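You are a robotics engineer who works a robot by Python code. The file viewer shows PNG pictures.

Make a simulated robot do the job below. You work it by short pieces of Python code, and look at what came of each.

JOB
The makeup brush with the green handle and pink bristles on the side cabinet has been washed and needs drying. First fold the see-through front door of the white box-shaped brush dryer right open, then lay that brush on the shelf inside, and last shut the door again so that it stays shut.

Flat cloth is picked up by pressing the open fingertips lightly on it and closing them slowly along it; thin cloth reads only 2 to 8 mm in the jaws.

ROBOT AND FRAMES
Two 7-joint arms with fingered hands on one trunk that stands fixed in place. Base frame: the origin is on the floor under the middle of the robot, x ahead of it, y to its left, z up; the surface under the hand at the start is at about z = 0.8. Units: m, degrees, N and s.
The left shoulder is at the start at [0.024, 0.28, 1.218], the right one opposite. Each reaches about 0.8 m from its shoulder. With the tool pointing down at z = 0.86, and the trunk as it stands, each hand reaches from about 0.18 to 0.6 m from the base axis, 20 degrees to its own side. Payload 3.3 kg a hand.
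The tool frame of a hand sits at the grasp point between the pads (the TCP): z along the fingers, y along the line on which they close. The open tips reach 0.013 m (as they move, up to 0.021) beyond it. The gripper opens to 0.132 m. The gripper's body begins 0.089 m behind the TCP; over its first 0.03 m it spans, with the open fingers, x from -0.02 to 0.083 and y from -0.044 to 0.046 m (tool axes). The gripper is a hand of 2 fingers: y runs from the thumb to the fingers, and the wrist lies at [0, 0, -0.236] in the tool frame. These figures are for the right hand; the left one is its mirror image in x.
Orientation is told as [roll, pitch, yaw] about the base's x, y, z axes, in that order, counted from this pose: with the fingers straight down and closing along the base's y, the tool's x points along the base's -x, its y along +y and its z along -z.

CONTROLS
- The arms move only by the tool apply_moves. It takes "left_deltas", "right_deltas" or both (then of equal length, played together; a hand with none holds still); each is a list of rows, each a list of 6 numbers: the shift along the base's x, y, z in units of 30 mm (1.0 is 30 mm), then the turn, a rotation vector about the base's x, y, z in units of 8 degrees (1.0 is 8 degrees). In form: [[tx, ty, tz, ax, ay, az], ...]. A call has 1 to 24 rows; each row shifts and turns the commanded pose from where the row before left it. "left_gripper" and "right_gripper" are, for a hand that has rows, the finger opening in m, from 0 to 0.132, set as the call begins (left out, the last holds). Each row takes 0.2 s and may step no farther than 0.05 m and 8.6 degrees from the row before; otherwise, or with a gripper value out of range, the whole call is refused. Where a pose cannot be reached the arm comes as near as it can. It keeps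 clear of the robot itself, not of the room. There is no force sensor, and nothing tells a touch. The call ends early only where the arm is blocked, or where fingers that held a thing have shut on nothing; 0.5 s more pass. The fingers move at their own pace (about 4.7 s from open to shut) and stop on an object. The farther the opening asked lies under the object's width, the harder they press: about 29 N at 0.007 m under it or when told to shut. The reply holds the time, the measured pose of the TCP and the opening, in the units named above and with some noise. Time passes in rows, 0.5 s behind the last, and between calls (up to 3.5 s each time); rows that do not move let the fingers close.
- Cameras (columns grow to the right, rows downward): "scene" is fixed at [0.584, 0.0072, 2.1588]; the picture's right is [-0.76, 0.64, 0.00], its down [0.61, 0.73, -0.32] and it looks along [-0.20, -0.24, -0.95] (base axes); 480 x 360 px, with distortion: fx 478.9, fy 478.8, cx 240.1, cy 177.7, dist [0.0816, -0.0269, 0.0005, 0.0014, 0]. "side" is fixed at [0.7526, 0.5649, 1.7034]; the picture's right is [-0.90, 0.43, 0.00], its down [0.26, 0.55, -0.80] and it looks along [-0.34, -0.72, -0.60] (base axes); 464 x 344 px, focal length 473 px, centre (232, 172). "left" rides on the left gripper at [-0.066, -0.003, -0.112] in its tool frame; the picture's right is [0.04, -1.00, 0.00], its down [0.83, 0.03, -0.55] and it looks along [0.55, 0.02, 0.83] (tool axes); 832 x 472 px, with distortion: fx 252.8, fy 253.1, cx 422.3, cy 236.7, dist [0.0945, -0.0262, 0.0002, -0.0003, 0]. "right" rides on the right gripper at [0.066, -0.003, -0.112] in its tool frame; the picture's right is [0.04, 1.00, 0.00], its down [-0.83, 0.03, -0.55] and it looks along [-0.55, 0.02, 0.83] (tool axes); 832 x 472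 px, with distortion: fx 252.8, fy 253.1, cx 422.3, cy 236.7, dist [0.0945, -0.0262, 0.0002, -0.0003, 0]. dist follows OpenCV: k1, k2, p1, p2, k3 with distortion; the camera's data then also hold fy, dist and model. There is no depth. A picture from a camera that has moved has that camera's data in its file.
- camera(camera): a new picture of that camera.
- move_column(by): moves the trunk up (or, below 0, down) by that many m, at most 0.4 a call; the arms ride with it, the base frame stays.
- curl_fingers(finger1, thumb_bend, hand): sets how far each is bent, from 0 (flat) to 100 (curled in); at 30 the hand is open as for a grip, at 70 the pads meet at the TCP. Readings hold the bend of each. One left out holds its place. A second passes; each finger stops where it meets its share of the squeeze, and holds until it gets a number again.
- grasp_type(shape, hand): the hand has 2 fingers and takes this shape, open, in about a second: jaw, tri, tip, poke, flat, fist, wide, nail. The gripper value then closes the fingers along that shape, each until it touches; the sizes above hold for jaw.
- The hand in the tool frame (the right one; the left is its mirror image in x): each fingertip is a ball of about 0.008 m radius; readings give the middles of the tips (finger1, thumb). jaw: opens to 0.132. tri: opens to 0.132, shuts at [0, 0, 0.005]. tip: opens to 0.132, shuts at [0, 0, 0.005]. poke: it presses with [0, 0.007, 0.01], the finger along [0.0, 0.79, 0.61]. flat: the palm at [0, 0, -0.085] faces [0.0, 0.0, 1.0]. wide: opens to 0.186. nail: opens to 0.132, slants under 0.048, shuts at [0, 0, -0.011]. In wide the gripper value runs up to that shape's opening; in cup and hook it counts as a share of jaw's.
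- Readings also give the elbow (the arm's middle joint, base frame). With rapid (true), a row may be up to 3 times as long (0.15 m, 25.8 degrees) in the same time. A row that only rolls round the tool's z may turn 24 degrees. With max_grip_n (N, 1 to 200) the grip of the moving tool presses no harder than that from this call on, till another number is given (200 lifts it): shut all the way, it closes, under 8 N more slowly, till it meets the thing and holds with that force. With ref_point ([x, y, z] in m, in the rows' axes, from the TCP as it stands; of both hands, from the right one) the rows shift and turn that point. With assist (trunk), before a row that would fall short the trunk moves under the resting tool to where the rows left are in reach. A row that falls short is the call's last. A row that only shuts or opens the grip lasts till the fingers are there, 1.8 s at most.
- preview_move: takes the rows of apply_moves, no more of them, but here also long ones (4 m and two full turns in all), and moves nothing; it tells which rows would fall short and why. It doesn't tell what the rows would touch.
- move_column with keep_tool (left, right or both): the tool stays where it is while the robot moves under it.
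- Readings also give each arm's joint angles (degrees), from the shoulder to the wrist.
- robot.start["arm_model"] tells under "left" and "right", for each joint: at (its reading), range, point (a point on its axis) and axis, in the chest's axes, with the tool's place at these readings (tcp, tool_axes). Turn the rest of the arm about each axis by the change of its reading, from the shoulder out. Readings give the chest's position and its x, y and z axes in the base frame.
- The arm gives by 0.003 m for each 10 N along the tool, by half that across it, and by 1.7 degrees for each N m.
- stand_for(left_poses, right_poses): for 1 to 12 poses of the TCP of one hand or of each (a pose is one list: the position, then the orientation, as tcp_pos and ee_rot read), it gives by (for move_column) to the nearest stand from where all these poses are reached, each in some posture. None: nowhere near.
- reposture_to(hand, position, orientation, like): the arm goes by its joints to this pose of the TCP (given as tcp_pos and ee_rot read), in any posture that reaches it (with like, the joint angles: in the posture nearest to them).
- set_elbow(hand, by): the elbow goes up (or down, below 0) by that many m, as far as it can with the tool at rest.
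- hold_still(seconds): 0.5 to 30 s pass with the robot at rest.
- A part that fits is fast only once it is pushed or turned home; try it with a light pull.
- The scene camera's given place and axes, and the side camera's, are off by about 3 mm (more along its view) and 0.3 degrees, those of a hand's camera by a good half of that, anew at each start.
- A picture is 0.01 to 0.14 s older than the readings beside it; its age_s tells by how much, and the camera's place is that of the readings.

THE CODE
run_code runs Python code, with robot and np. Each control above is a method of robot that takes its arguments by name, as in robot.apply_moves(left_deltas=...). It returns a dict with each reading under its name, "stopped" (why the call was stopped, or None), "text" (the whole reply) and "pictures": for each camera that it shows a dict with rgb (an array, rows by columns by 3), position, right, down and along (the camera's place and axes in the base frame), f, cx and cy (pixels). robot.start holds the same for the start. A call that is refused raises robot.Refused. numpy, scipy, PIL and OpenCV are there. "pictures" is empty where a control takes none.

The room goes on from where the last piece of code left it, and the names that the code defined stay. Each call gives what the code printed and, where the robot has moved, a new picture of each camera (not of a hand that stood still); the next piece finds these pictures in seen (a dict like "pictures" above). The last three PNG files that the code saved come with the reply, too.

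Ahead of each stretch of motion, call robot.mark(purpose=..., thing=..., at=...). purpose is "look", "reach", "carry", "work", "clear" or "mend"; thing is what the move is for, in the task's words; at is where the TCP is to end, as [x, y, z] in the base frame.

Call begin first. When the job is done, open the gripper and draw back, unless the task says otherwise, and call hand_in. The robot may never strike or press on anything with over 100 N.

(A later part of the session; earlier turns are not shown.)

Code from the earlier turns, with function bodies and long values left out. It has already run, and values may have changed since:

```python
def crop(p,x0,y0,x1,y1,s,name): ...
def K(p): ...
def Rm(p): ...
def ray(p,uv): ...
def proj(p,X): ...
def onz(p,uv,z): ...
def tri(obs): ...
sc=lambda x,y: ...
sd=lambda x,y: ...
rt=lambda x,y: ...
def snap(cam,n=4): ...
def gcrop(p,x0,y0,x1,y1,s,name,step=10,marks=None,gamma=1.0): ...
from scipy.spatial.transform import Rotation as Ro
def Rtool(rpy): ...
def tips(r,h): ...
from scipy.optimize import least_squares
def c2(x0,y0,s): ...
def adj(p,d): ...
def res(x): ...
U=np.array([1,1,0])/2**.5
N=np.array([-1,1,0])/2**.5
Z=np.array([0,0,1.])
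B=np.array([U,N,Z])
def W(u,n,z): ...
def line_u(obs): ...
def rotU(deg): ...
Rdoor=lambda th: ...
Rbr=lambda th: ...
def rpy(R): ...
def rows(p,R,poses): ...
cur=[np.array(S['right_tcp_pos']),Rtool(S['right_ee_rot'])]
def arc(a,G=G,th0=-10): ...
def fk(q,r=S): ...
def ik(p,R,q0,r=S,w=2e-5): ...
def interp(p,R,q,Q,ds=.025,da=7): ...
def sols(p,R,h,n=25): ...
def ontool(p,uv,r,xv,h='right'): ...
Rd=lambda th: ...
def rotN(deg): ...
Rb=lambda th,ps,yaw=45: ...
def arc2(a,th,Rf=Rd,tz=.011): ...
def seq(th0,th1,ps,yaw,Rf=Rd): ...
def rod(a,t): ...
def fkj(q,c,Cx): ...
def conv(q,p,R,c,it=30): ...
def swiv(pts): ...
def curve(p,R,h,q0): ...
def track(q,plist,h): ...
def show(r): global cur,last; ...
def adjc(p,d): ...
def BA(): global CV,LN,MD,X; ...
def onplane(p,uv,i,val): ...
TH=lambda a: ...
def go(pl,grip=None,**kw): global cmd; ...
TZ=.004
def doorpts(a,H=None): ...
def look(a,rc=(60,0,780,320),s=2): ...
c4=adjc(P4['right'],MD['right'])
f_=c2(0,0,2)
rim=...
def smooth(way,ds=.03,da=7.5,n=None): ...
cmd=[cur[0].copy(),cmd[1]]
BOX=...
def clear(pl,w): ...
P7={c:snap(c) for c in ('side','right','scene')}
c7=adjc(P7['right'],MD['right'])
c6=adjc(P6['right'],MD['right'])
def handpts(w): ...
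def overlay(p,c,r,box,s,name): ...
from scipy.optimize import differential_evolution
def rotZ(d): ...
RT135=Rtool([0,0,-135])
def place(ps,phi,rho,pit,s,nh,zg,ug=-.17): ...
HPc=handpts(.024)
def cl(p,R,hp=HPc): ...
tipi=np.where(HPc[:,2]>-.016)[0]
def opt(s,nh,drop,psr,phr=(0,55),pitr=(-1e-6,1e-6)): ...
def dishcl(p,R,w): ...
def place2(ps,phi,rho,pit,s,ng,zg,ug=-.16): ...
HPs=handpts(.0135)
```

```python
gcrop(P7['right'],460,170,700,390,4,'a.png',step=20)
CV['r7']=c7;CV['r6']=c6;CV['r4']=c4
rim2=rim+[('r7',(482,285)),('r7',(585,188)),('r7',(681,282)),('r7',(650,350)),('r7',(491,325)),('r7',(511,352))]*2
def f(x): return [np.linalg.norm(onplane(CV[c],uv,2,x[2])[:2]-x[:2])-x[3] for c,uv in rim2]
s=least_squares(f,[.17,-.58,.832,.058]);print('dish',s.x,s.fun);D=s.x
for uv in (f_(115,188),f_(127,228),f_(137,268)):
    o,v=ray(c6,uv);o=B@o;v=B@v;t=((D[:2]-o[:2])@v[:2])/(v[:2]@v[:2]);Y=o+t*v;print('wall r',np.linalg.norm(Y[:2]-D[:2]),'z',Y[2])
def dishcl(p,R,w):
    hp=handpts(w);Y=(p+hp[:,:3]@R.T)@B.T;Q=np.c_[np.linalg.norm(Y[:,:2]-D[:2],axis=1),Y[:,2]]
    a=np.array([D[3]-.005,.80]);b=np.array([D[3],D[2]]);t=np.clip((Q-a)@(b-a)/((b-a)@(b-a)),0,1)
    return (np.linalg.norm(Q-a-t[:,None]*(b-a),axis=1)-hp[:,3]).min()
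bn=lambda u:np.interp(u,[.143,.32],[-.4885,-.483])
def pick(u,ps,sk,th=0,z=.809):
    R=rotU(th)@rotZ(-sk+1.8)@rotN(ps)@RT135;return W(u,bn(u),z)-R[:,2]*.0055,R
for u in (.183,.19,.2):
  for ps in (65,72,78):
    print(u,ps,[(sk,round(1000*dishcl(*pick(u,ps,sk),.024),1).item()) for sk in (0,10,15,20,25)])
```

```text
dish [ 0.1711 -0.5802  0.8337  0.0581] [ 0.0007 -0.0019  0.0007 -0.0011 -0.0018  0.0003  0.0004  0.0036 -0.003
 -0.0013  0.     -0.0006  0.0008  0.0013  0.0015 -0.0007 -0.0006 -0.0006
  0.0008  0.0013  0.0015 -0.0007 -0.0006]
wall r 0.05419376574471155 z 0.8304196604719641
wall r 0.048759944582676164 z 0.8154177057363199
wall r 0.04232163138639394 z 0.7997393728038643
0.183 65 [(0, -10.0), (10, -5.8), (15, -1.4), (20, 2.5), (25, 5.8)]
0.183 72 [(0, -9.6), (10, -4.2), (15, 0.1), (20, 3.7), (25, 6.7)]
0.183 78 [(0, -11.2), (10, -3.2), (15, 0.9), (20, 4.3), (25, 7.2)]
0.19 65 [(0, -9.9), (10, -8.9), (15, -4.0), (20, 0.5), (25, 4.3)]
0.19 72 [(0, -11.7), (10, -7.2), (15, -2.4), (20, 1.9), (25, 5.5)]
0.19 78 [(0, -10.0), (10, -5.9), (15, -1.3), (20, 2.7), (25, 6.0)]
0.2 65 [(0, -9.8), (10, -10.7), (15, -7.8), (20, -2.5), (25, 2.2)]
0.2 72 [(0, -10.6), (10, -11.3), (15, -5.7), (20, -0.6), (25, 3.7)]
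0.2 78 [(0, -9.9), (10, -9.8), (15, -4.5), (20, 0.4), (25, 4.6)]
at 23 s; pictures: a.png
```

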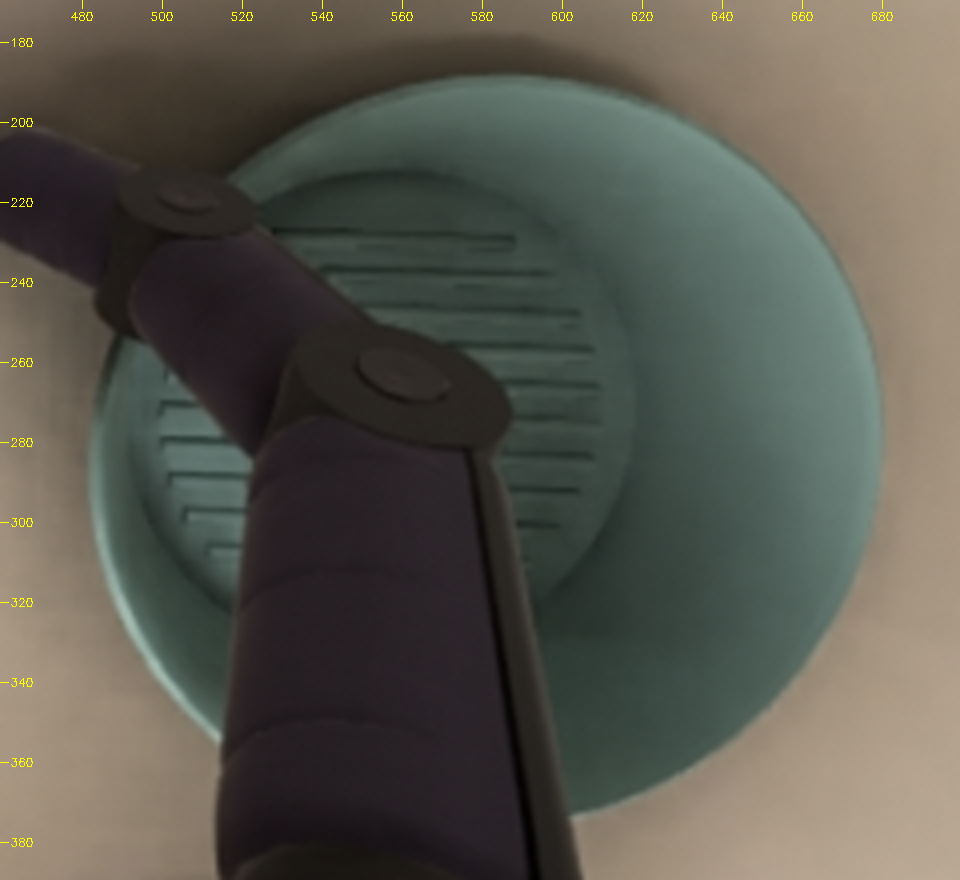

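```python
h_=c2(460,170,4)
rim3=[('r7',h_(*a)) for a in ((88,470),(500,73),(885,440),(300,125),(760,180),(780,720),(600,812),(140,660),(215,745))]*2+rim[:7]+[('r2',(100,220)),('r2',(14,292)),('r2',(50,331)),('r6',f_(115,186)),('r6',f_(50,167)),('r4',(40,181))]
def f(x): return [np.linalg.norm(onplane(CV[c],uv,2,x[2])[:2]-x[:2])-x[3] for c,uv in rim3]
s=least_squares(f,[.17,-.58,.835,.058],loss='soft_l1',f_scale=.001);print('dish',s.x,s.fun[9:]);D=s.x
def dishcl(p,R,w):
    hp=handpts(w);Y=(p+hp[:,:3]@R.T)@B.T;Q=np.c_[np.linalg.norm(Y[:,:2]-D[:2],axis=1),Y[:,2]]
    a=np.array([D[3]-.012,.80]);b=np.array([D[3],D[2]-.001]);t=np.clip((Q-a)@(b-a)/((b-a)@(b-a)),0,1)
    return (np.linalg.norm(Q-a-t[:,None]*(b-a),axis=1)-hp[:,3]).min()
def headcl(p,R,w):
    hp=handpts(w);Y=(p+hp[:,:3]@R.T)@B.T
    return min((np.linalg.norm(Y-[u,bn(u),.81],axis=1)-hp[:,3]-r).min() for u,r in((.157,.012),(.164,.011)))
for u in (.186,.192):
  for ps in (72,78):
    for sk in (10,15,20,25):
        p,R=pick(u,ps,sk);print(u,ps,sk,'dish',[round(1000*dishcl(p+Z*d,R,.024),1).item() for d in(0,.007,.014,.021,.03)],'head',round(1000*headcl(p,R,.014),1))
def place3(ps,sk,phi,rho,pit,s,nh,zg,ug=-.17):
    Q=rotZ(-phi)@rod(N,np.radians(pit))@rod(-U,np.radians(rho));R=Q@rotZ(-sk)@rod(-N,np.radians(ps))@RT135;b=Q@U
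    g=W(ug,nh+s*(b@N),zg);return g-R[:,2]*.0055,R,g-s*b,g+(.163-s)*b
for ps in (72,78):
 for sk in (0,20):
  for nh in (-.672,-.682):
   for zg in (.876,.880):
    def f(x,pr=False):
        phi,rho,pit=x;p,R,hd,en=place3(ps,sk,phi,rho,pit,.031,nh,zg)
        o=cl(p,R);o['shelf']=o['shelf']*4+.004
        m=min(min(v.min() for v in o.values()),(en@N+.785)*1.5,(hd[2]-.874)*4+.015,(en[2]-.867)*4+.015)
        if pr:print(ps,sk,'nh',nh,'zg',zg,'phi,rho,pit',np.round(x),{k:round(1000*v.min(),1).item() for k,v in o.items()},'end',round(en@N,3))
        return -m
    o=differential_evolution(f,[(0,55),(0,50),(-5,6)],seed=1,popsize=12,maxiter=30,tol=1e-3,polish=False);f(o.x,True)
```

```text
dish [ 0.1709 -0.5795  0.8342  0.0578] [-0.0005  0.0014  0.0015  0.0009  0.      0.0033  0.0002 -0.0001 -0.0002
  0.0004 -0.0011  0.0006 -0.0006 -0.0009 -0.      0.0002 -0.0023 -0.0017
 -0.0003 -0.0011 -0.0012 -0.0034]
0.186 72 10 dish [-3.9, -6.2, -7.7, -4.2, 3.0] head 3.2
0.186 72 15 dish [0.8, -1.6, -3.4, -2.0, 4.1] head 1.5
0.186 72 20 dish [5.0, 2.6, 0.3, 0.5, 5.6] head -0.4
0.186 72 25 dish [8.5, 6.1, 3.8, 3.3, 7.2] head -2.3
0.186 78 10 dish [-1.8, -4.1, -6.5, -5.9, 1.3] head 3.1
0.186 78 15 dish [2.5, 0.1, -2.2, -2.7, 2.6] head 1.2
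0.186 78 20 dish [6.3, 3.9, 1.5, 0.4, 4.4] head -0.7
0.186 78 25 dish [9.5, 7.1, 4.7, 3.4, 6.6] head -2.6
0.192 72 10 dish [-6.5, -8.9, -9.5, -4.6, 2.9] head 5.6
0.192 72 15 dish [-1.5, -3.9, -5.3, -2.7, 3.9] head 3.4
0.192 72 20 dish [3.1, 0.7, -1.0, -0.1, 5.2] head 1.2
0.192 72 25 dish [7.1, 4.7, 2.6, 2.5, 7.1] head -1.0
0.192 78 10 dish [-4.3, -6.7, -9.0, -6.8, 1.2] head 5.3
0.192 78 15 dish [0.6, -1.8, -4.2, -3.9, 2.3] head 3.1
0.192 78 20 dish [4.8, 2.4, 0.1, -0.6, 3.9] head 0.9
0.192 78 25 dish [8.4, 6.0, 3.7, 2.5, 6.0] head -1.6
72 0 nh -0.672 zg 0.876 phi,rho,pit [41.  8. -5.] {'door': 11.3, 'top': 9.1, 'shelf': 9.1, 'wallF': 11.6, 'wallN': 117.4} end -0.779
72 0 nh -0.672 zg 0.88 phi,rho,pit [39. 15. -2.] {'door': 15.8, 'top': 14.5, 'shelf': 14.4, 'wallF': 14.4, 'wallN': 118.3} end -0.775
72 0 nh -0.682 zg 0.876 phi,rho,pit [38. 12. -5.] {'door': 11.1, 'top': 3.0, 'shelf': 3.1, 'wallF': 4.2, 'wallN': 118.2} end -0.783
72 0 nh -0.682 zg 0.88 phi,rho,pit [37. 19. -1.] {'door': 13.6, 'top': 7.7, 'shelf': 7.7, 'wallF': 7.7, 'wallN': 119.2} end -0.78
72 20 nh -0.672 zg 0.876 phi,rho,pit [38.  2. -2.] {'door': 18.2, 'top': 18.2, 'shelf': 18.2, 'wallF': 45.5, 'wallN': 110.5} end -0.773
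72 20 nh -0.672 zg 0.88 phi,rho,pit [37.  7. -1.] {'door': 22.1, 'top': 22.1, 'shelf': 27.5, 'wallF': 46.2, 'wallN': 111.0} end -0.77
72 20 nh -0.682 zg 0.876 phi,rho,pit [35.  6. -3.] {'door': 12.9, 'top': 12.9, 'shelf': 12.9, 'wallF': 37.1, 'wallN': 112.1} end -0.776
72 20 nh -0.682 zg 0.88 phi,rho,pit [34. 12. -0.] {'door': 18.0, 'top': 18.0, 'shelf': 20.3, 'wallF': 38.1, 'wallN': 112.9} end -0.773
78 0 nh -0.672 zg 0.876 phi,rho,pit [41.  8.  0.] {'door': 8.9, 'top': 8.9, 'shelf': 9.0, 'wallF': 9.5, 'wallN': 117.7} end -0.779
78 0 nh -0.672 zg 0.88 phi,rho,pit [40. 16.  6.] {'door': 15.8, 'top': 13.1, 'shelf': 13.1, 'wallF': 13.1, 'wallN': 118.8} end -0.776
78 0 nh -0.682 zg 0.876 phi,rho,pit [39. 12.  1.] {'door': 10.7, 'top': 2.1, 'shelf': 2.1, 'wallF': 2.1, 'wallN': 118.6} end -0.784
78 0 nh -0.682 zg 0.88 phi,rho,pit [37. 20.  6.] {'door': 13.6, 'top': 6.5, 'shelf': 6.5, 'wallF': 6.5, 'wallN': 119.9} end -0.781
78 20 nh -0.672 zg 0.876 phi,rho,pit [38.  0.  3.] {'door': 18.2, 'top': 18.2, 'shelf': 18.2, 'wallF': 45.4, 'wallN': 110.5} end -0.773
78 20 nh -0.672 zg 0.88 phi,rho,pit [37.  4.  5.] {'door': 21.9, 'top': 21.9, 'shelf': 27.8, 'wallF': 45.5, 'wallN': 111.2} end -0.77
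78 20 nh -0.682 zg 0.876 phi,rho,pit [35.  4.  3.] {'door': 12.8, 'top': 12.7, 'shelf': 12.7, 'wallF': 36.3, 'wallN': 112.4} end -0.776
78 20 nh -0.682 zg 0.88 phi,rho,pit [34. 10.  5.] {'door': 17.5, 'top': 17.5, 'shelf': 20.1, 'wallF': 36.5, 'wallN': 113.4} end -0.773
at 23 s; pictures: none, as the robot has not moved
```

```python
PSI,SK=74,20
pk,Rp=pick(.190,PSI,SK)
pp,Rpl,hd,en=place3(PSI,SK,36,4,0,.033,-.677,.876,-.19)
c0=np.array(last['chest position']);Cx0=np.array(last['chest axes']).T
prep=pk+W(-.002,.006,.032)
keys=[(prep,Rp),(pk,Rp),(pk+W(0,.008,.06),Rp),(pp-Rpl[:,2]*.17+Z*.0,Rpl),(pp,Rpl),(pp-Rpl[:,2]*.1,Rpl),(W(-.17,-.48,.87),Rdoor(78)),arc2(90,80,Rdoor,TZ),arc2(45,67,Rdoor,TZ),arc2(0,55,Rdoor,TZ)]
for h in (0,-.04,-.06):
    q=np.array(last['right_joint angles']);a=tuple(cmd);print('h',h)
    for k in keys:
        t=track(q,interp(*a,*k,.015,4),h);n=len(interp(*a,*k,.015,4))
        if len(t): q=t[-1,1:8]
        print(np.round(t[-1]).astype(int) if len(t) else None,len(t)==n);a=k
print(robot.preview_move(right_deltas=rows(*cmd,keys))['text'])
```

```text
h 0
[-22   3  15 -18  59 -13  20  98  38  71] True
[-18  11  12 -21  39 -13  31  96  35  43] True
[-24  -1  17 -16  70 -14  12 100  40  85] True
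[-42 -50  24  26  80   2  36 123  16  90] True
[-40 -15  33  13  52  -3  32 120  50  59] True
[-40 -38  28  22  73   0  32 123  28  83] True
[-72 -33 -15  15  87  27  25 103   8  93] True
[-76 -20 -10  20  67  27  33 108  13  73] True
[-69 -33  -9  16 109  24 -10  98  14 116] True
[-68 -21   3  23 117  19 -47  99  26  56] True
h -0.04
[-25  -2  17 -14  74 -15  10 100  40  89] True
[-24   3  15 -16  61 -15  18  98  38  73] True
[-26  -5  18 -13  83 -15   4 102  41  99] True
[-41 -57  23  31  91   0  30 126   9 100] True
[-38 -24  34  18  68  -4  23 123  42  78] True
[-39 -45  28  27  85  -1  25 125  21  94] True
[-71 -38 -16  13 100  27  18 100   7 105] True
[-72 -27 -11  18  82  27  24 104  12  90] True
[-69 -35 -10  16 119  24 -17  95  13 106] True
[-69 -20   3  24 125  21 -55  96  19  37] True
h -0.06
[-27  -4  17 -12  80 -17   5 100  40  96] True
[-26   0  16 -13  68 -17  13  98  39  83] True
[-28  -6  18 -11  89 -17  -1 103  41 104] True
[-41 -59  22  35  96  -2  28 126   7 104] True
[-38 -27  34  22  74  -5  19 123  39  85] True
[-39 -47  27  30  90  -3  22 125  19  99] True
[-72 -40 -18  14 106  24  15  97   5 109] True
[-73 -29 -13  18  89  25  20 102  10  97] True
[-71 -35 -11  18 124  23 -21  93  12  98] True
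[-72 -18   2  26 128  22 -60  91  16  28] True
every row is in reach
right fingertips at the last pose, as now bent (base frame): [[0.301, -0.576, 0.955], [0.335, -0.542, 0.956]]
at 23 s; pictures: scene, side
```

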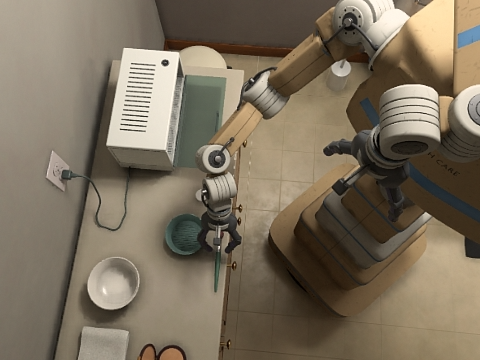

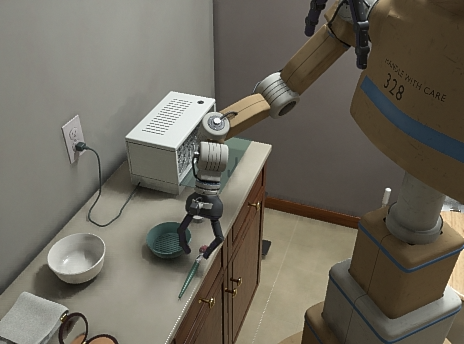

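```python
cmd=[cur[0].copy(),cmd[1]]
prep=pk+W(-.002,.006,.028)
pl=smooth([tuple(cmd),(prep,Rp)],.03,6.5)
print(len(pl),[round(1000*dishcl(p,R,.028),1).item() for p,R in pl],clear(pl,.028))
assert min(dishcl(p,R,.028) for p,R in pl)>.004
robot.mark(purpose='reach',thing='makeup brush with the green handle and pink bristles',at=[float(a) for a in pk])
r=go(pl,.025)
P8={c:snap(c) for c in ('side','right','scene')};c8=adjc(P8['right'],MD['right']);S8=last
mk=np.vstack([tips(r,'right')]+[W(u,bn(u),.8085) for u in (.143,.174,.19,.21,.26,.32)]+[W(D[0]+D[3]*np.cos(t),D[1]+D[3]*np.sin(t),D[2]) for t in np.linspace(0,6.28,24)])
gcrop(P8['right'],300,60,640,300,4,'a.png',step=20,marks=proj(c8,mk))
gcrop(P8['side'],140,200,270,310,8,'b.png',marks=proj(CV['side'],mk),gamma=.7)
gcrop(P8['scene'],160,180,260,300,8,'c.png',marks=proj(CV['scene'],mk),gamma=.7)
```

```text
11 [19.3, 18.0, 16.5, 15.1, 13.4, 11.9, 10.5, 9.3, 8.0, 7.4, 7.3] {'counter': (0.026, 10), 'door': (0.0618, 10), 'top': (0.1492, 3), 'shelf': (0.1777, 8), 'wallF': (0.3146, 9), 'wallN': (0.1492, 3), 'cap': (0.0519, 10), 'dish': (0.0053, 10), 'back': (0.2902, 2)}
stopped None | t 25.6 | tcp unz [ 0.1826 -0.4794  0.8387] rpy [-0.4, 73.5, -153.8] w 0.0238 bend [63.0, 63.0]
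  tips [[-0.0001, 0.0199, 0.0058], [-0.0003, -0.0211, 0.0053]] q [2.2, 15.5, -19.1, 59.9, -11.7, 18.9, 99.0] elbow [0.0535, -0.3466, 1.0753] chest [0.0033, -0.0021, 1.3558]
  err mm [-0.4026 -0.0301  0.184 ] deg [ 0.2648  0.4386 -0.216 ] tips unz [[0.1815, -0.5, 0.8369], [0.194, -0.461, 0.8369]]
at 26 s; pictures: scene, right, side, a.png, b.png, c.png
```

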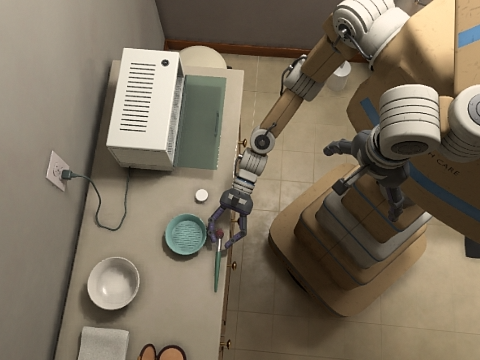

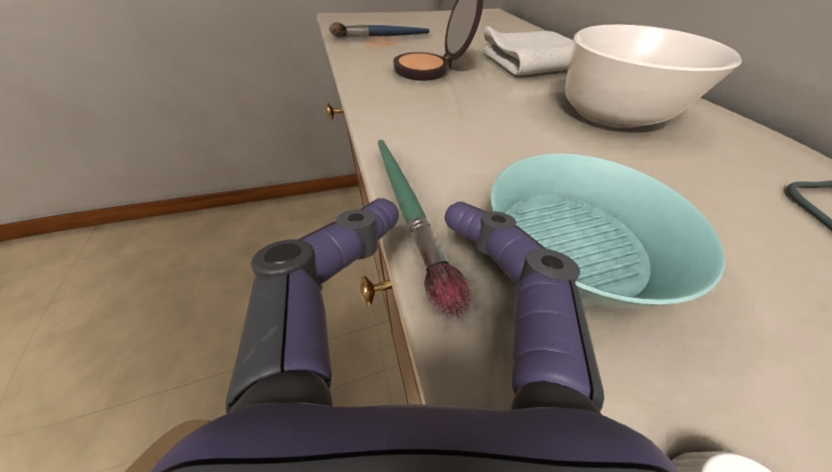

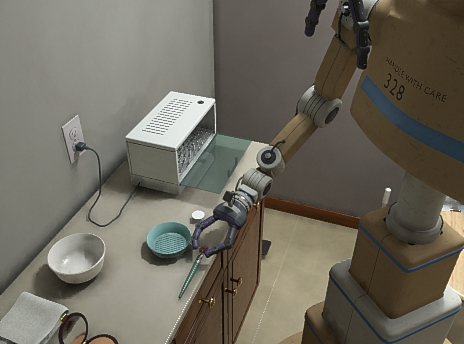

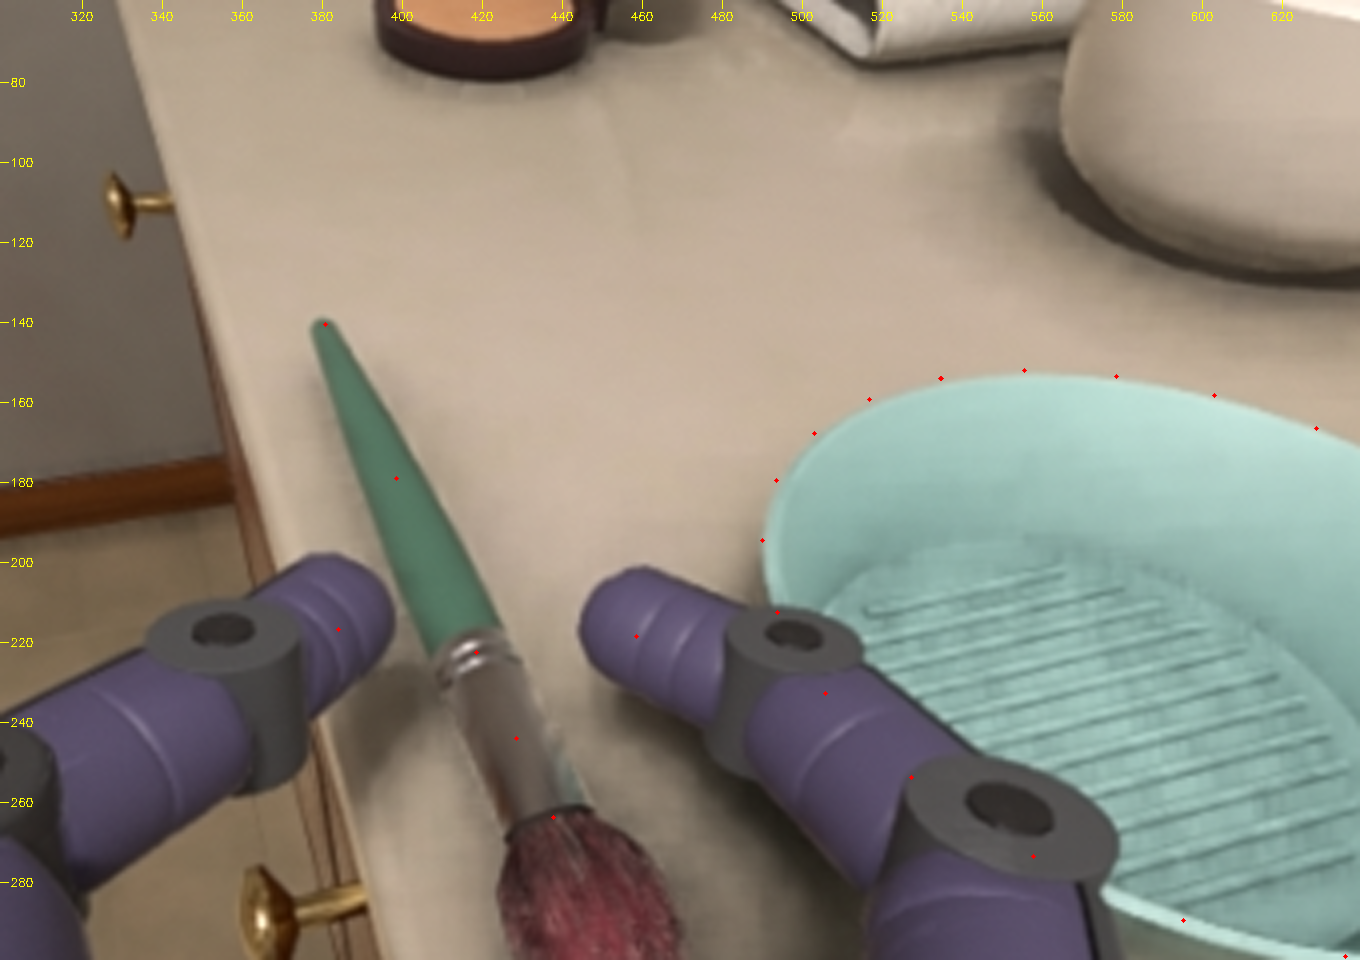

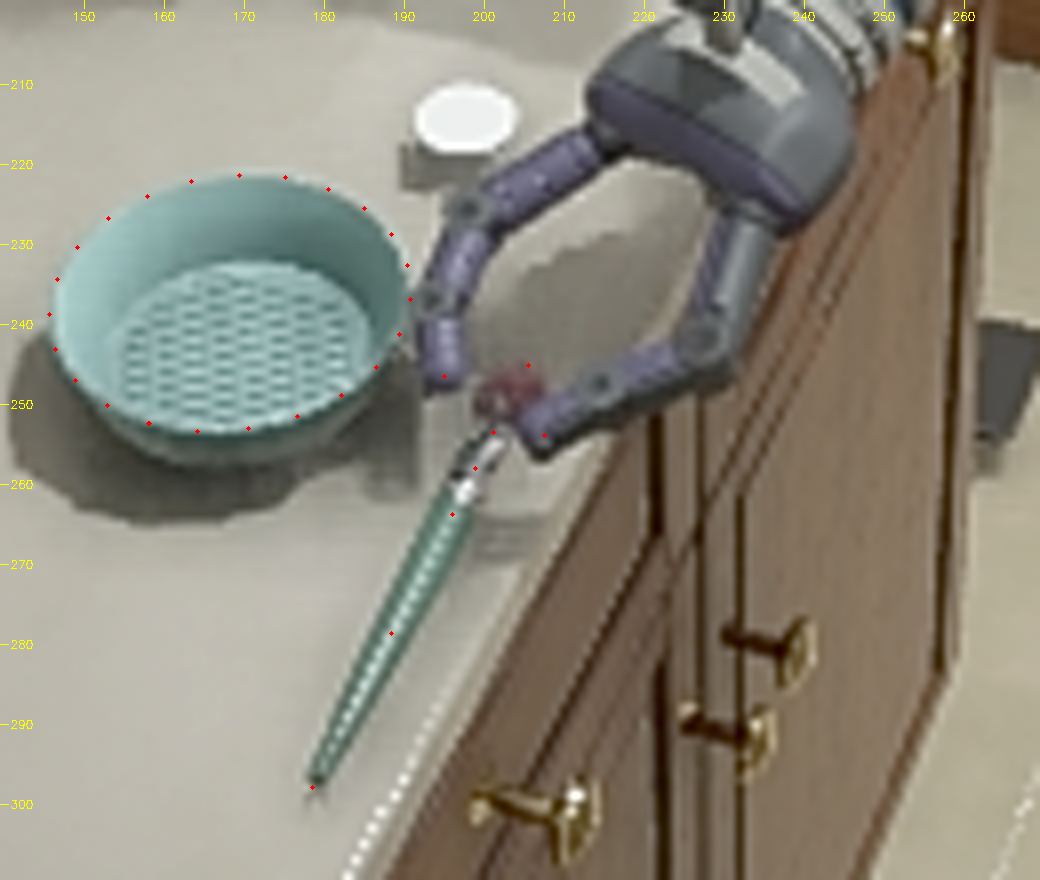

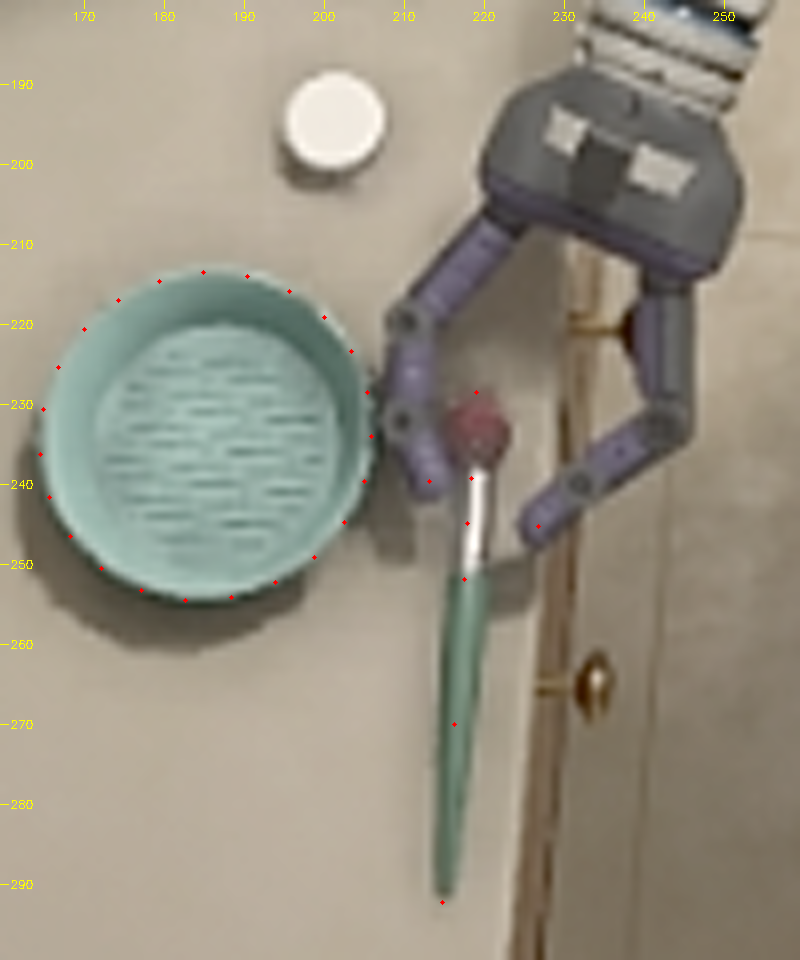

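```python
p=cmd[0].copy()
pl=[(p+W(*d),Rp) for d in ((.001,-.0002,-.004),(.003,-.001,-.011),(.004,-.003,-.018),(.004,-.005,-.024),(.004,-.006,-.0283))]
r=go(pl)
Pq={c:snap(c,2) for c in ('right',)}
mk=np.vstack([tips(r,'right')]+[W(u,bn(u),.8085) for u in (.143,.174,.19,.21,.26,.32)]+[W(D[0]+D[3]*np.cos(t),D[1]+D[3]*np.sin(t),D[2]) for t in np.linspace(0,6.28,24)])
gcrop(Pq['right'],300,80,640,320,4,'a.png',step=20,marks=proj(adjc(Pq['right'],MD['right']),mk))
```

```text
stopped None | t 27.0 | tcp unz [ 0.1868 -0.4861  0.8093] rpy [-0.4, 73.7, -153.6] w 0.0238 bend [63.0, 63.0]
  tips [[-0.0001, 0.0199, 0.0058], [-0.0003, -0.0211, 0.0053]] q [9.7, 12.8, -21.5, 42.2, -12.0, 28.7, 97.1] elbow [0.0934, -0.3331, 1.081] chest [0.0037, -0.0021, 1.3558]
  err mm [-0.1599 -0.6769 -0.916 ] deg [ 0.2003  0.2495 -0.0158] tips unz [[0.1859, -0.5067, 0.8075], [0.1982, -0.4676, 0.8076]]
at 27 s; pictures: scene, right, side, a.png
```

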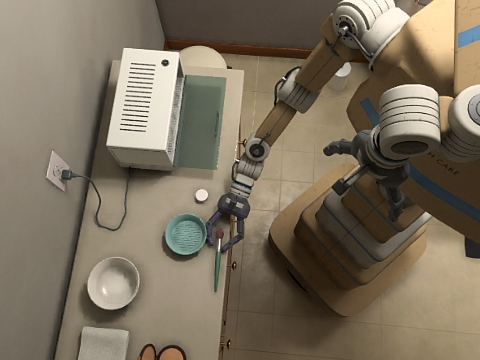

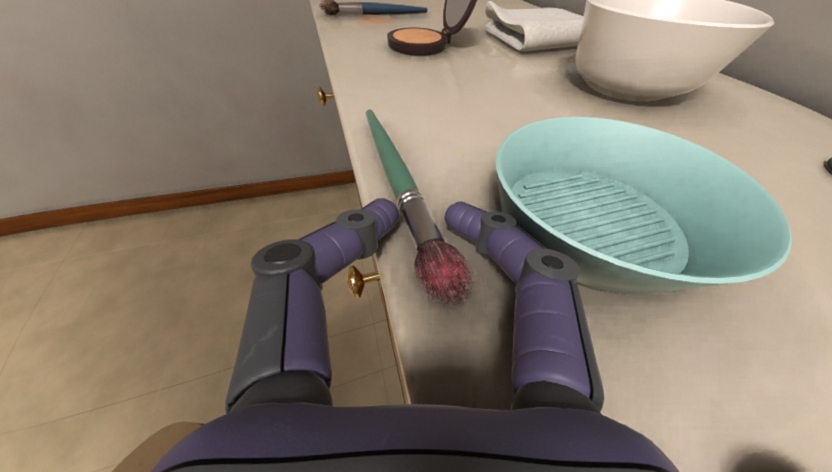

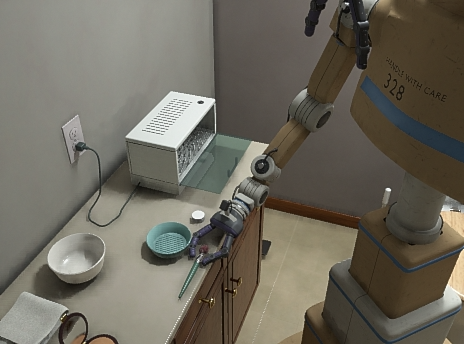

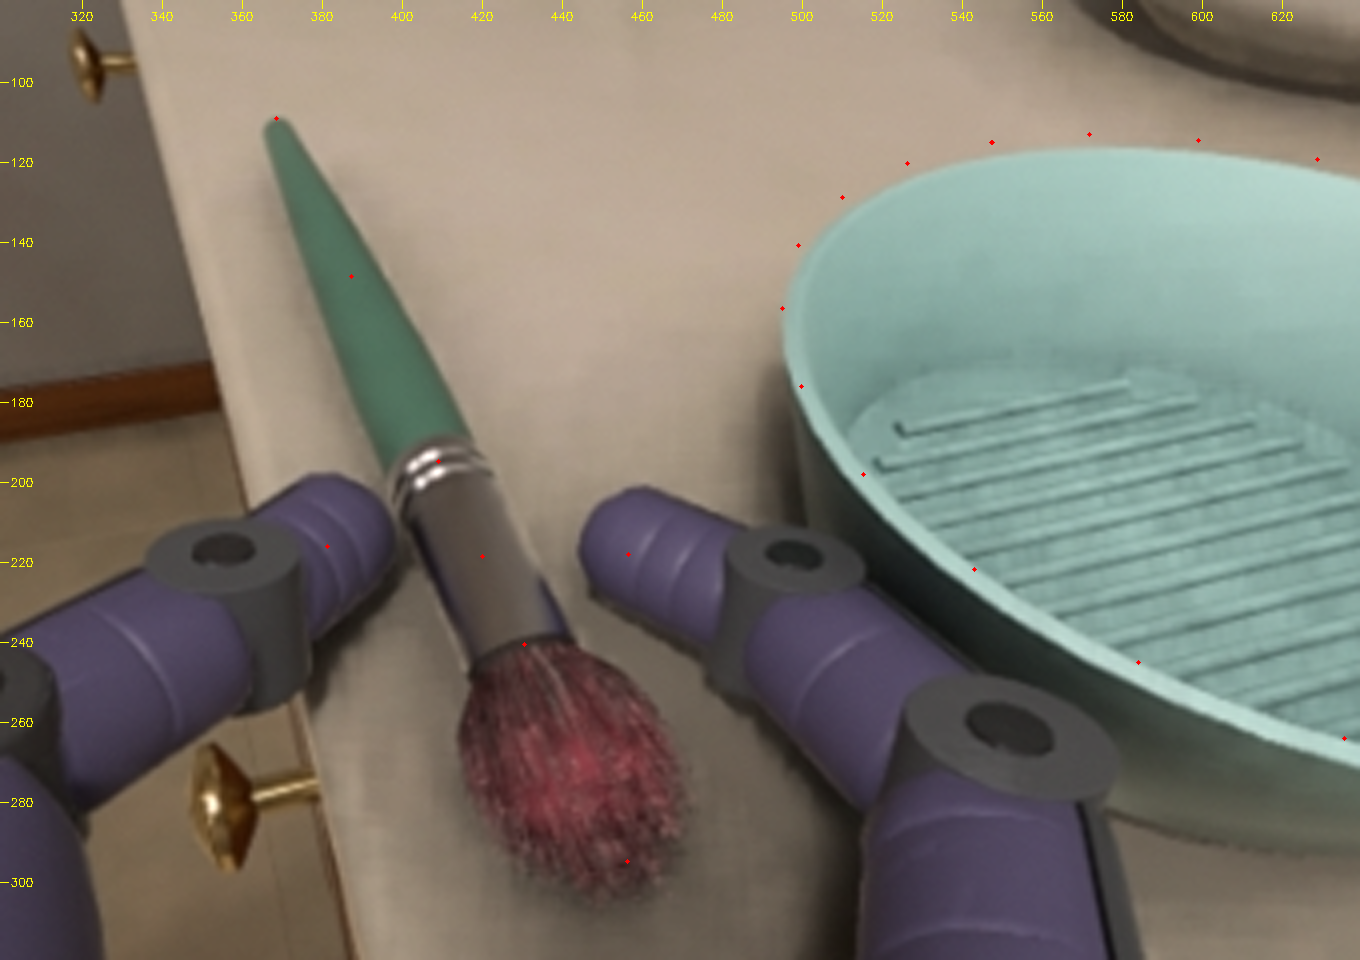

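```python
r=go([tuple(cmd)],0.0,max_grip_n=16)
Pq={c:snap(c,2) for c in ('right',)}
gcrop(Pq['right'],300,80,640,320,4,'a.png',step=20,marks=proj(adjc(Pq['right'],MD['right']),np.vstack([tips(r,'right'),mk[2:]])))
```

```text
stopped None | t 28.3 | tcp unz [ 0.1867 -0.4859  0.8096] rpy [-0.3, 73.6, -153.8] w 0.0126 bend [68.0, 67.0]
  tips [[-0.0001, 0.0127, 0.0041], [-0.0005, -0.0123, 0.0043]] q [9.6, 12.8, -21.5, 42.4, -12.0, 28.5, 97.2] elbow [0.0942, -0.334, 1.0793] chest [0.0034, -0.0021, 1.3558]
  err mm [-0.2307 -0.4648 -0.616 ] deg [ 0.2063  0.3528 -0.3119] tips unz [[0.1864, -0.4991, 0.8083], [0.1944, -0.4755, 0.8079]]
at 28 s; pictures: scene, right, side, a.png
```

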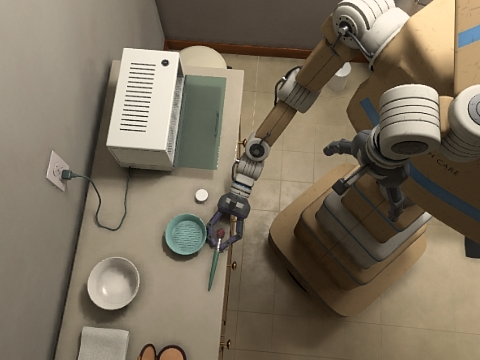

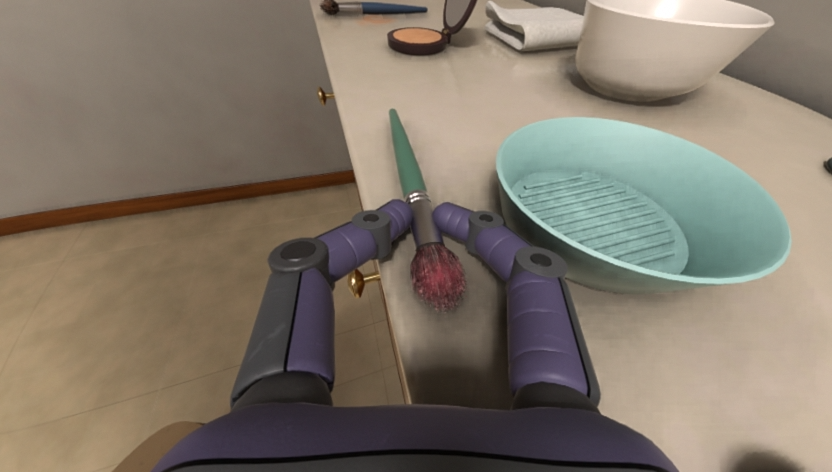

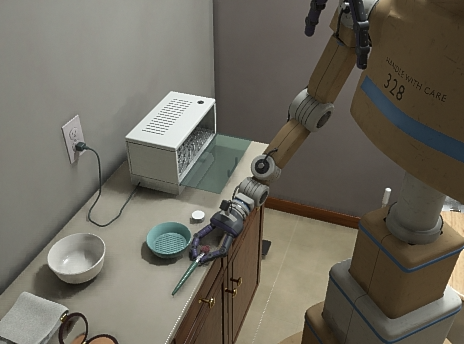

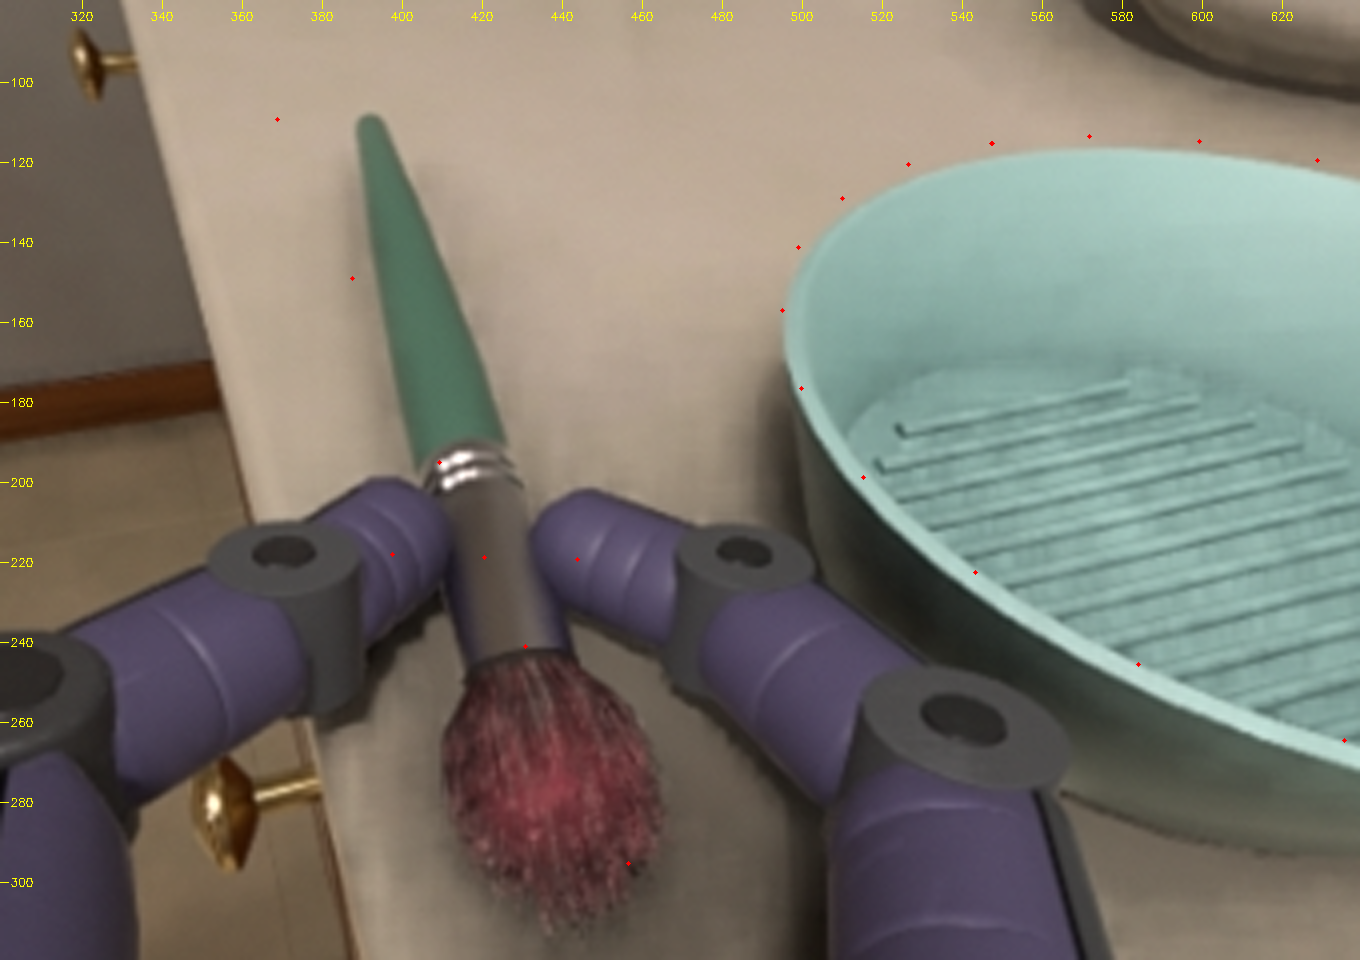

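```python
c9=adjc(Pq['right'],MD['right'])
en0=onz(c9,(392,110),.8075);hd0=onz(c9,(437.5,276),.8085);print(B@en0,B@hd0,np.linalg.norm(en0-hd0))
EN=cur[1].T@(en0-cur[0]);HD=cur[1].T@(hd0-cur[0]);print(EN,HD,np.degrees(np.arcsin((EN-HD)[1]/np.linalg.norm(EN-HD))))
robot.mark(purpose='carry',thing='makeup brush with the green handle and pink bristles',at=[float(a) for a in pp])
p=cmd[0].copy()
r=go([(p+W(*d),Rp) for d in ((0,.001,.004),(0,.004,.012),(-.001,.007,.023),(-.003,.009,.037),(-.007,.010,.052),(-.012,.010,.064))])
```

```text
[ 0.3174 -0.5017  0.8075] [ 0.1541 -0.4839  0.8085] 0.16431794235998773
[ 0.0344 -0.0265  0.1243] [-0.01    0.0085 -0.03  ] -12.271348269517695
stopped None | t 30.0 | tcp unz [ 0.1742 -0.4761  0.8741] rpy [0.2, 74.0, -153.1] w 0.0125 bend [68.0, 67.0]
  tips [[-0.0001, 0.0127, 0.0041], [-0.0005, -0.0123, 0.0043]] q [-3.9, 18.0, -15.7, 74.5, -12.9, 11.0, 100.7] elbow [0.0298, -0.3587, 1.077] chest [0.0029, -0.0023, 1.3558]
  err mm [-0.8172 -0.7067 -0.116 ] deg [-0.0524  0.0172 -0.0923] tips unz [[0.1739, -0.4894, 0.8729], [0.1818, -0.4657, 0.8724]]
at 30 s; pictures: scene, right, side
```

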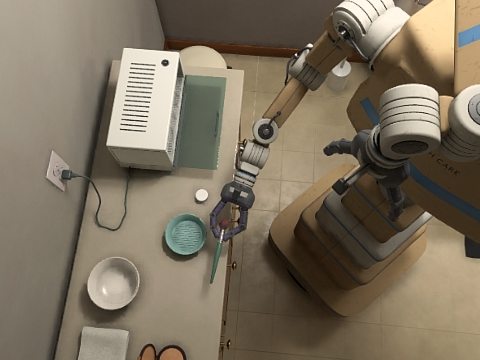

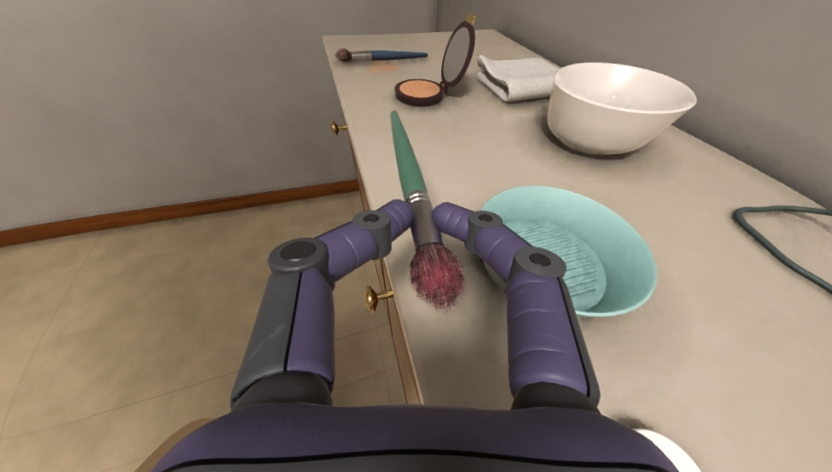

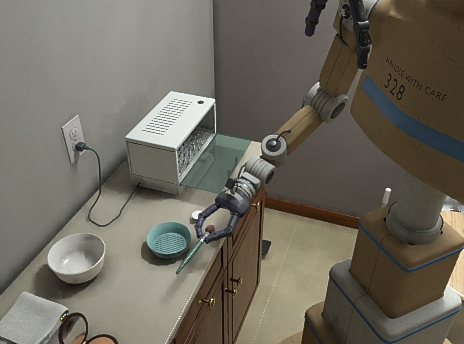

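```python
def inhand(uv_end,L=.1315):
    c=adjc(last['pictures']['right'],MD['right']) if 'right' in last['pictures'] else adjc(snap('right',1),MD['right'])
    o,v=ray(c,uv_end);o=cur[1].T@(o-cur[0]);v=cur[1].T@v
    b=o@v;t=-b+np.sqrt(b*b-o@o+L*L);return o+t*v
EN=inhand((393.5,112),np.linalg.norm(EN));print(EN)
def pose4(yaw,rho,e,nh,zg,ug=-.165):
    R=rotZ(-yaw)@rod(-U,np.radians(rho))@rod(-N,np.radians(90-e))@RT135
    p=W(ug,nh-(R@HD)@N,zg-R[2,2]*.005);return p,R,p+R@HD,p+R@EN
for nh in (-.670,-.675,-.68):
  for zg in (.874,.877):
    def f(x,pr=False):
        p,R,hd,en=pose4(*x,nh,zg);o=cl(p,R);o['shelf']=o['shelf']*4+.010
        m=min(min(v.min() for v in o.values()),(en@N+.786)*1.2,(hd[2]-.873)*4+.015,(en[2]-.868)*4+.015)
        if pr:print('nh',nh,'zg',zg,'yaw,rho,e',np.round(x),{k:round(1000*v.min(),1).item() for k,v in o.items()},'end',B@en)
        return -m
    o=differential_evolution(f,[(20,70),(0,30),(8,24)],seed=1,popsize=12,maxiter=30,tol=1e-3,polish=False);f(o.x,True)
```

```text
[ 0.0327 -0.025   0.1251]
nh -0.67 zg 0.874 yaw,rho,e [52.  3. 14.] {'door': 12.7, 'top': 12.7, 'shelf': 12.7, 'wallF': 37.6, 'wallN': 106.3} end [-0.0653 -0.7754  0.8749]
nh -0.67 zg 0.877 yaw,rho,e [50.  8. 15.] {'door': 16.9, 'top': 16.9, 'shelf': 17.6, 'wallF': 37.6, 'wallN': 107.2} end [-0.063  -0.7719  0.8749]
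nh -0.675 zg 0.874 yaw,rho,e [51.  5. 13.] {'door': 10.2, 'top': 10.2, 'shelf': 10.2, 'wallF': 33.2, 'wallN': 106.9} end [-0.0634 -0.7775  0.876 ]
nh -0.675 zg 0.877 yaw,rho,e [49. 10. 14.] {'door': 14.6, 'top': 14.6, 'shelf': 14.6, 'wallF': 33.2, 'wallN': 107.5} end [-0.0611 -0.7738  0.8756]
nh -0.68 zg 0.874 yaw,rho,e [49.  7. 12.] {'door': 7.6, 'top': 7.6, 'shelf': 7.6, 'wallF': 29.1, 'wallN': 107.2} end [-0.0616 -0.7797  0.877 ]
nh -0.68 zg 0.877 yaw,rho,e [48. 12. 13.] {'door': 12.1, 'top': 12.1, 'shelf': 12.1, 'wallF': 29.1, 'wallN': 107.8} end [-0.0594 -0.7759  0.8766]
at 30 s; pictures: none, as the robot has not moved
```

```python
pp,Rpl,hd,en=pose4(50,5,16,-.672,.8735);print(B@pp,B@hd,B@en,{k:round(1000*v.min(),1).item() for k,v in cl(pp,Rpl).items()})
def bclear(pl):
    best={k:(9,0) for k in BOX};bp=np.linspace(np.r_[HD,.013],np.r_[EN,.004],12);bp[2:,3]=np.minimum(bp[2:,3],.007)
    for i,(p,R) in enumerate(pl):
        Y=(p+bp[:,:3]@R.T)@B.T
        for k,(a,b) in BOX.items():
            d=(np.linalg.norm(Y-np.clip(Y,a,b),axis=1)-bp[:,3]).min()
            if d<best[k][0]:best[k]=(round(float(d),4),i)
    return best
mid=lambda w:Ro.from_matrix([Rp,Rpl]).mean([1-w,w]).as_matrix()
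pin=W(-.18,-.615,.893)
way=[tuple(cmd),(W(.0,-.482,.899),mid(.25)),(W(-.145,-.525,.899),mid(.75)),(pin,Rpl)]
pl=smooth(way,.028,7);print(len(pl),np.abs(np.linalg.norm(np.array(rows(*cmd,pl)).reshape(-1,2,3),axis=2)).max(0))
a=clear(pl,.013);b=bclear(pl);print(a);print(b)
t=robot.preview_move(right_deltas=rows(*cmd,pl+[(pp,Rpl)]))['text'];print(t)
assert t.startswith('every') and min(v[0] for v in list(a.values())+list(b.values()))>.015
robot.mark(purpose='carry',thing='makeup brush with the green handle and pink bristles',at=[float(a) for a in pp])
r=go(pl)
def shelfmarks(): return [W(u,n,.863) for u in (-.031,-.1,-.17,-.24,-.308) for n in (-.644,-.788)]
def look2():
    Pq={c:snap(c,3) for c in ('side','right','left')}
    mk=np.vstack([tips(last,'right'),cur[0]+cur[1]@EN,cur[0]+cur[1]@HD]+shelfmarks())
    gcrop(Pq['right'],160,0,760,360,2,'a.png',step=40,marks=proj(adjc(Pq['right'],MD['right']),mk),gamma=.8)
    gcrop(Pq['side'],160,90,270,200,8,'b.png',marks=proj(CV['side'],mk),gamma=.7)
    gcrop(Pq['left'],600,0,832,170,5,'c.png',marks=proj(adjc(Pq['left'],MD['left']),mk))
    return Pq
P10=look2()
```

```text
[-0.165  -0.6907  0.8749] [-0.1918 -0.672   0.8743] [-0.063  -0.7739  0.8697] {'door': 17.0, 'top': 9.2, 'shelf': -0.4, 'wallF': 34.4, 'wallN': 107.1}
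19 [0.918  0.3608]
{'counter': (0.0638, 0), 'door': (0.0302, 18), 'top': (0.0477, 18), 'shelf': (0.0246, 18), 'wallF': (0.0597, 18), 'wallN': (0.1218, 6), 'cap': (0.0692, 1), 'dish': (0.0415, 0), 'back': (0.1523, 18)}
{'counter': (0.059, 0), 'door': (0.0274, 18), 'top': (0.0642, 16), 'shelf': (0.0185, 18), 'wallF': (0.0972, 18), 'wallN': (0.0236, 15), 'cap': (0.0717, 10), 'dish': (0.0467, 0), 'back': (0.0868, 18)}
every row is in reach
right fingertips at the last pose, as now bent (base frame): [[0.375, -0.619, 0.875], [0.377, -0.593, 0.872]]
stopped None | t 34.1 | tcp unz [-0.1794 -0.6158  0.894 ] rpy [17.2, 73.2, -168.6] w 0.0125 bend [68.0, 67.0]
  tips [[-0.0001, 0.0127, 0.0041], [-0.0005, -0.0123, 0.0043]] q [-34.2, 30.0, 15.1, 76.8, -0.3, 25.6, 119.1] elbow [-0.0982, -0.4297, 1.1391] chest [0.0028, -0.0031, 1.357]
  err mm [ 0.607  -0.8193  1.    ] deg [ 0.1298 -0.0178 -0.1143] tips unz [[-0.1867, -0.627, 0.8939], [-0.1675, -0.6111, 0.8913]]
at 34 s; pictures: scene, right, side, a.png, b.png, c.png
```

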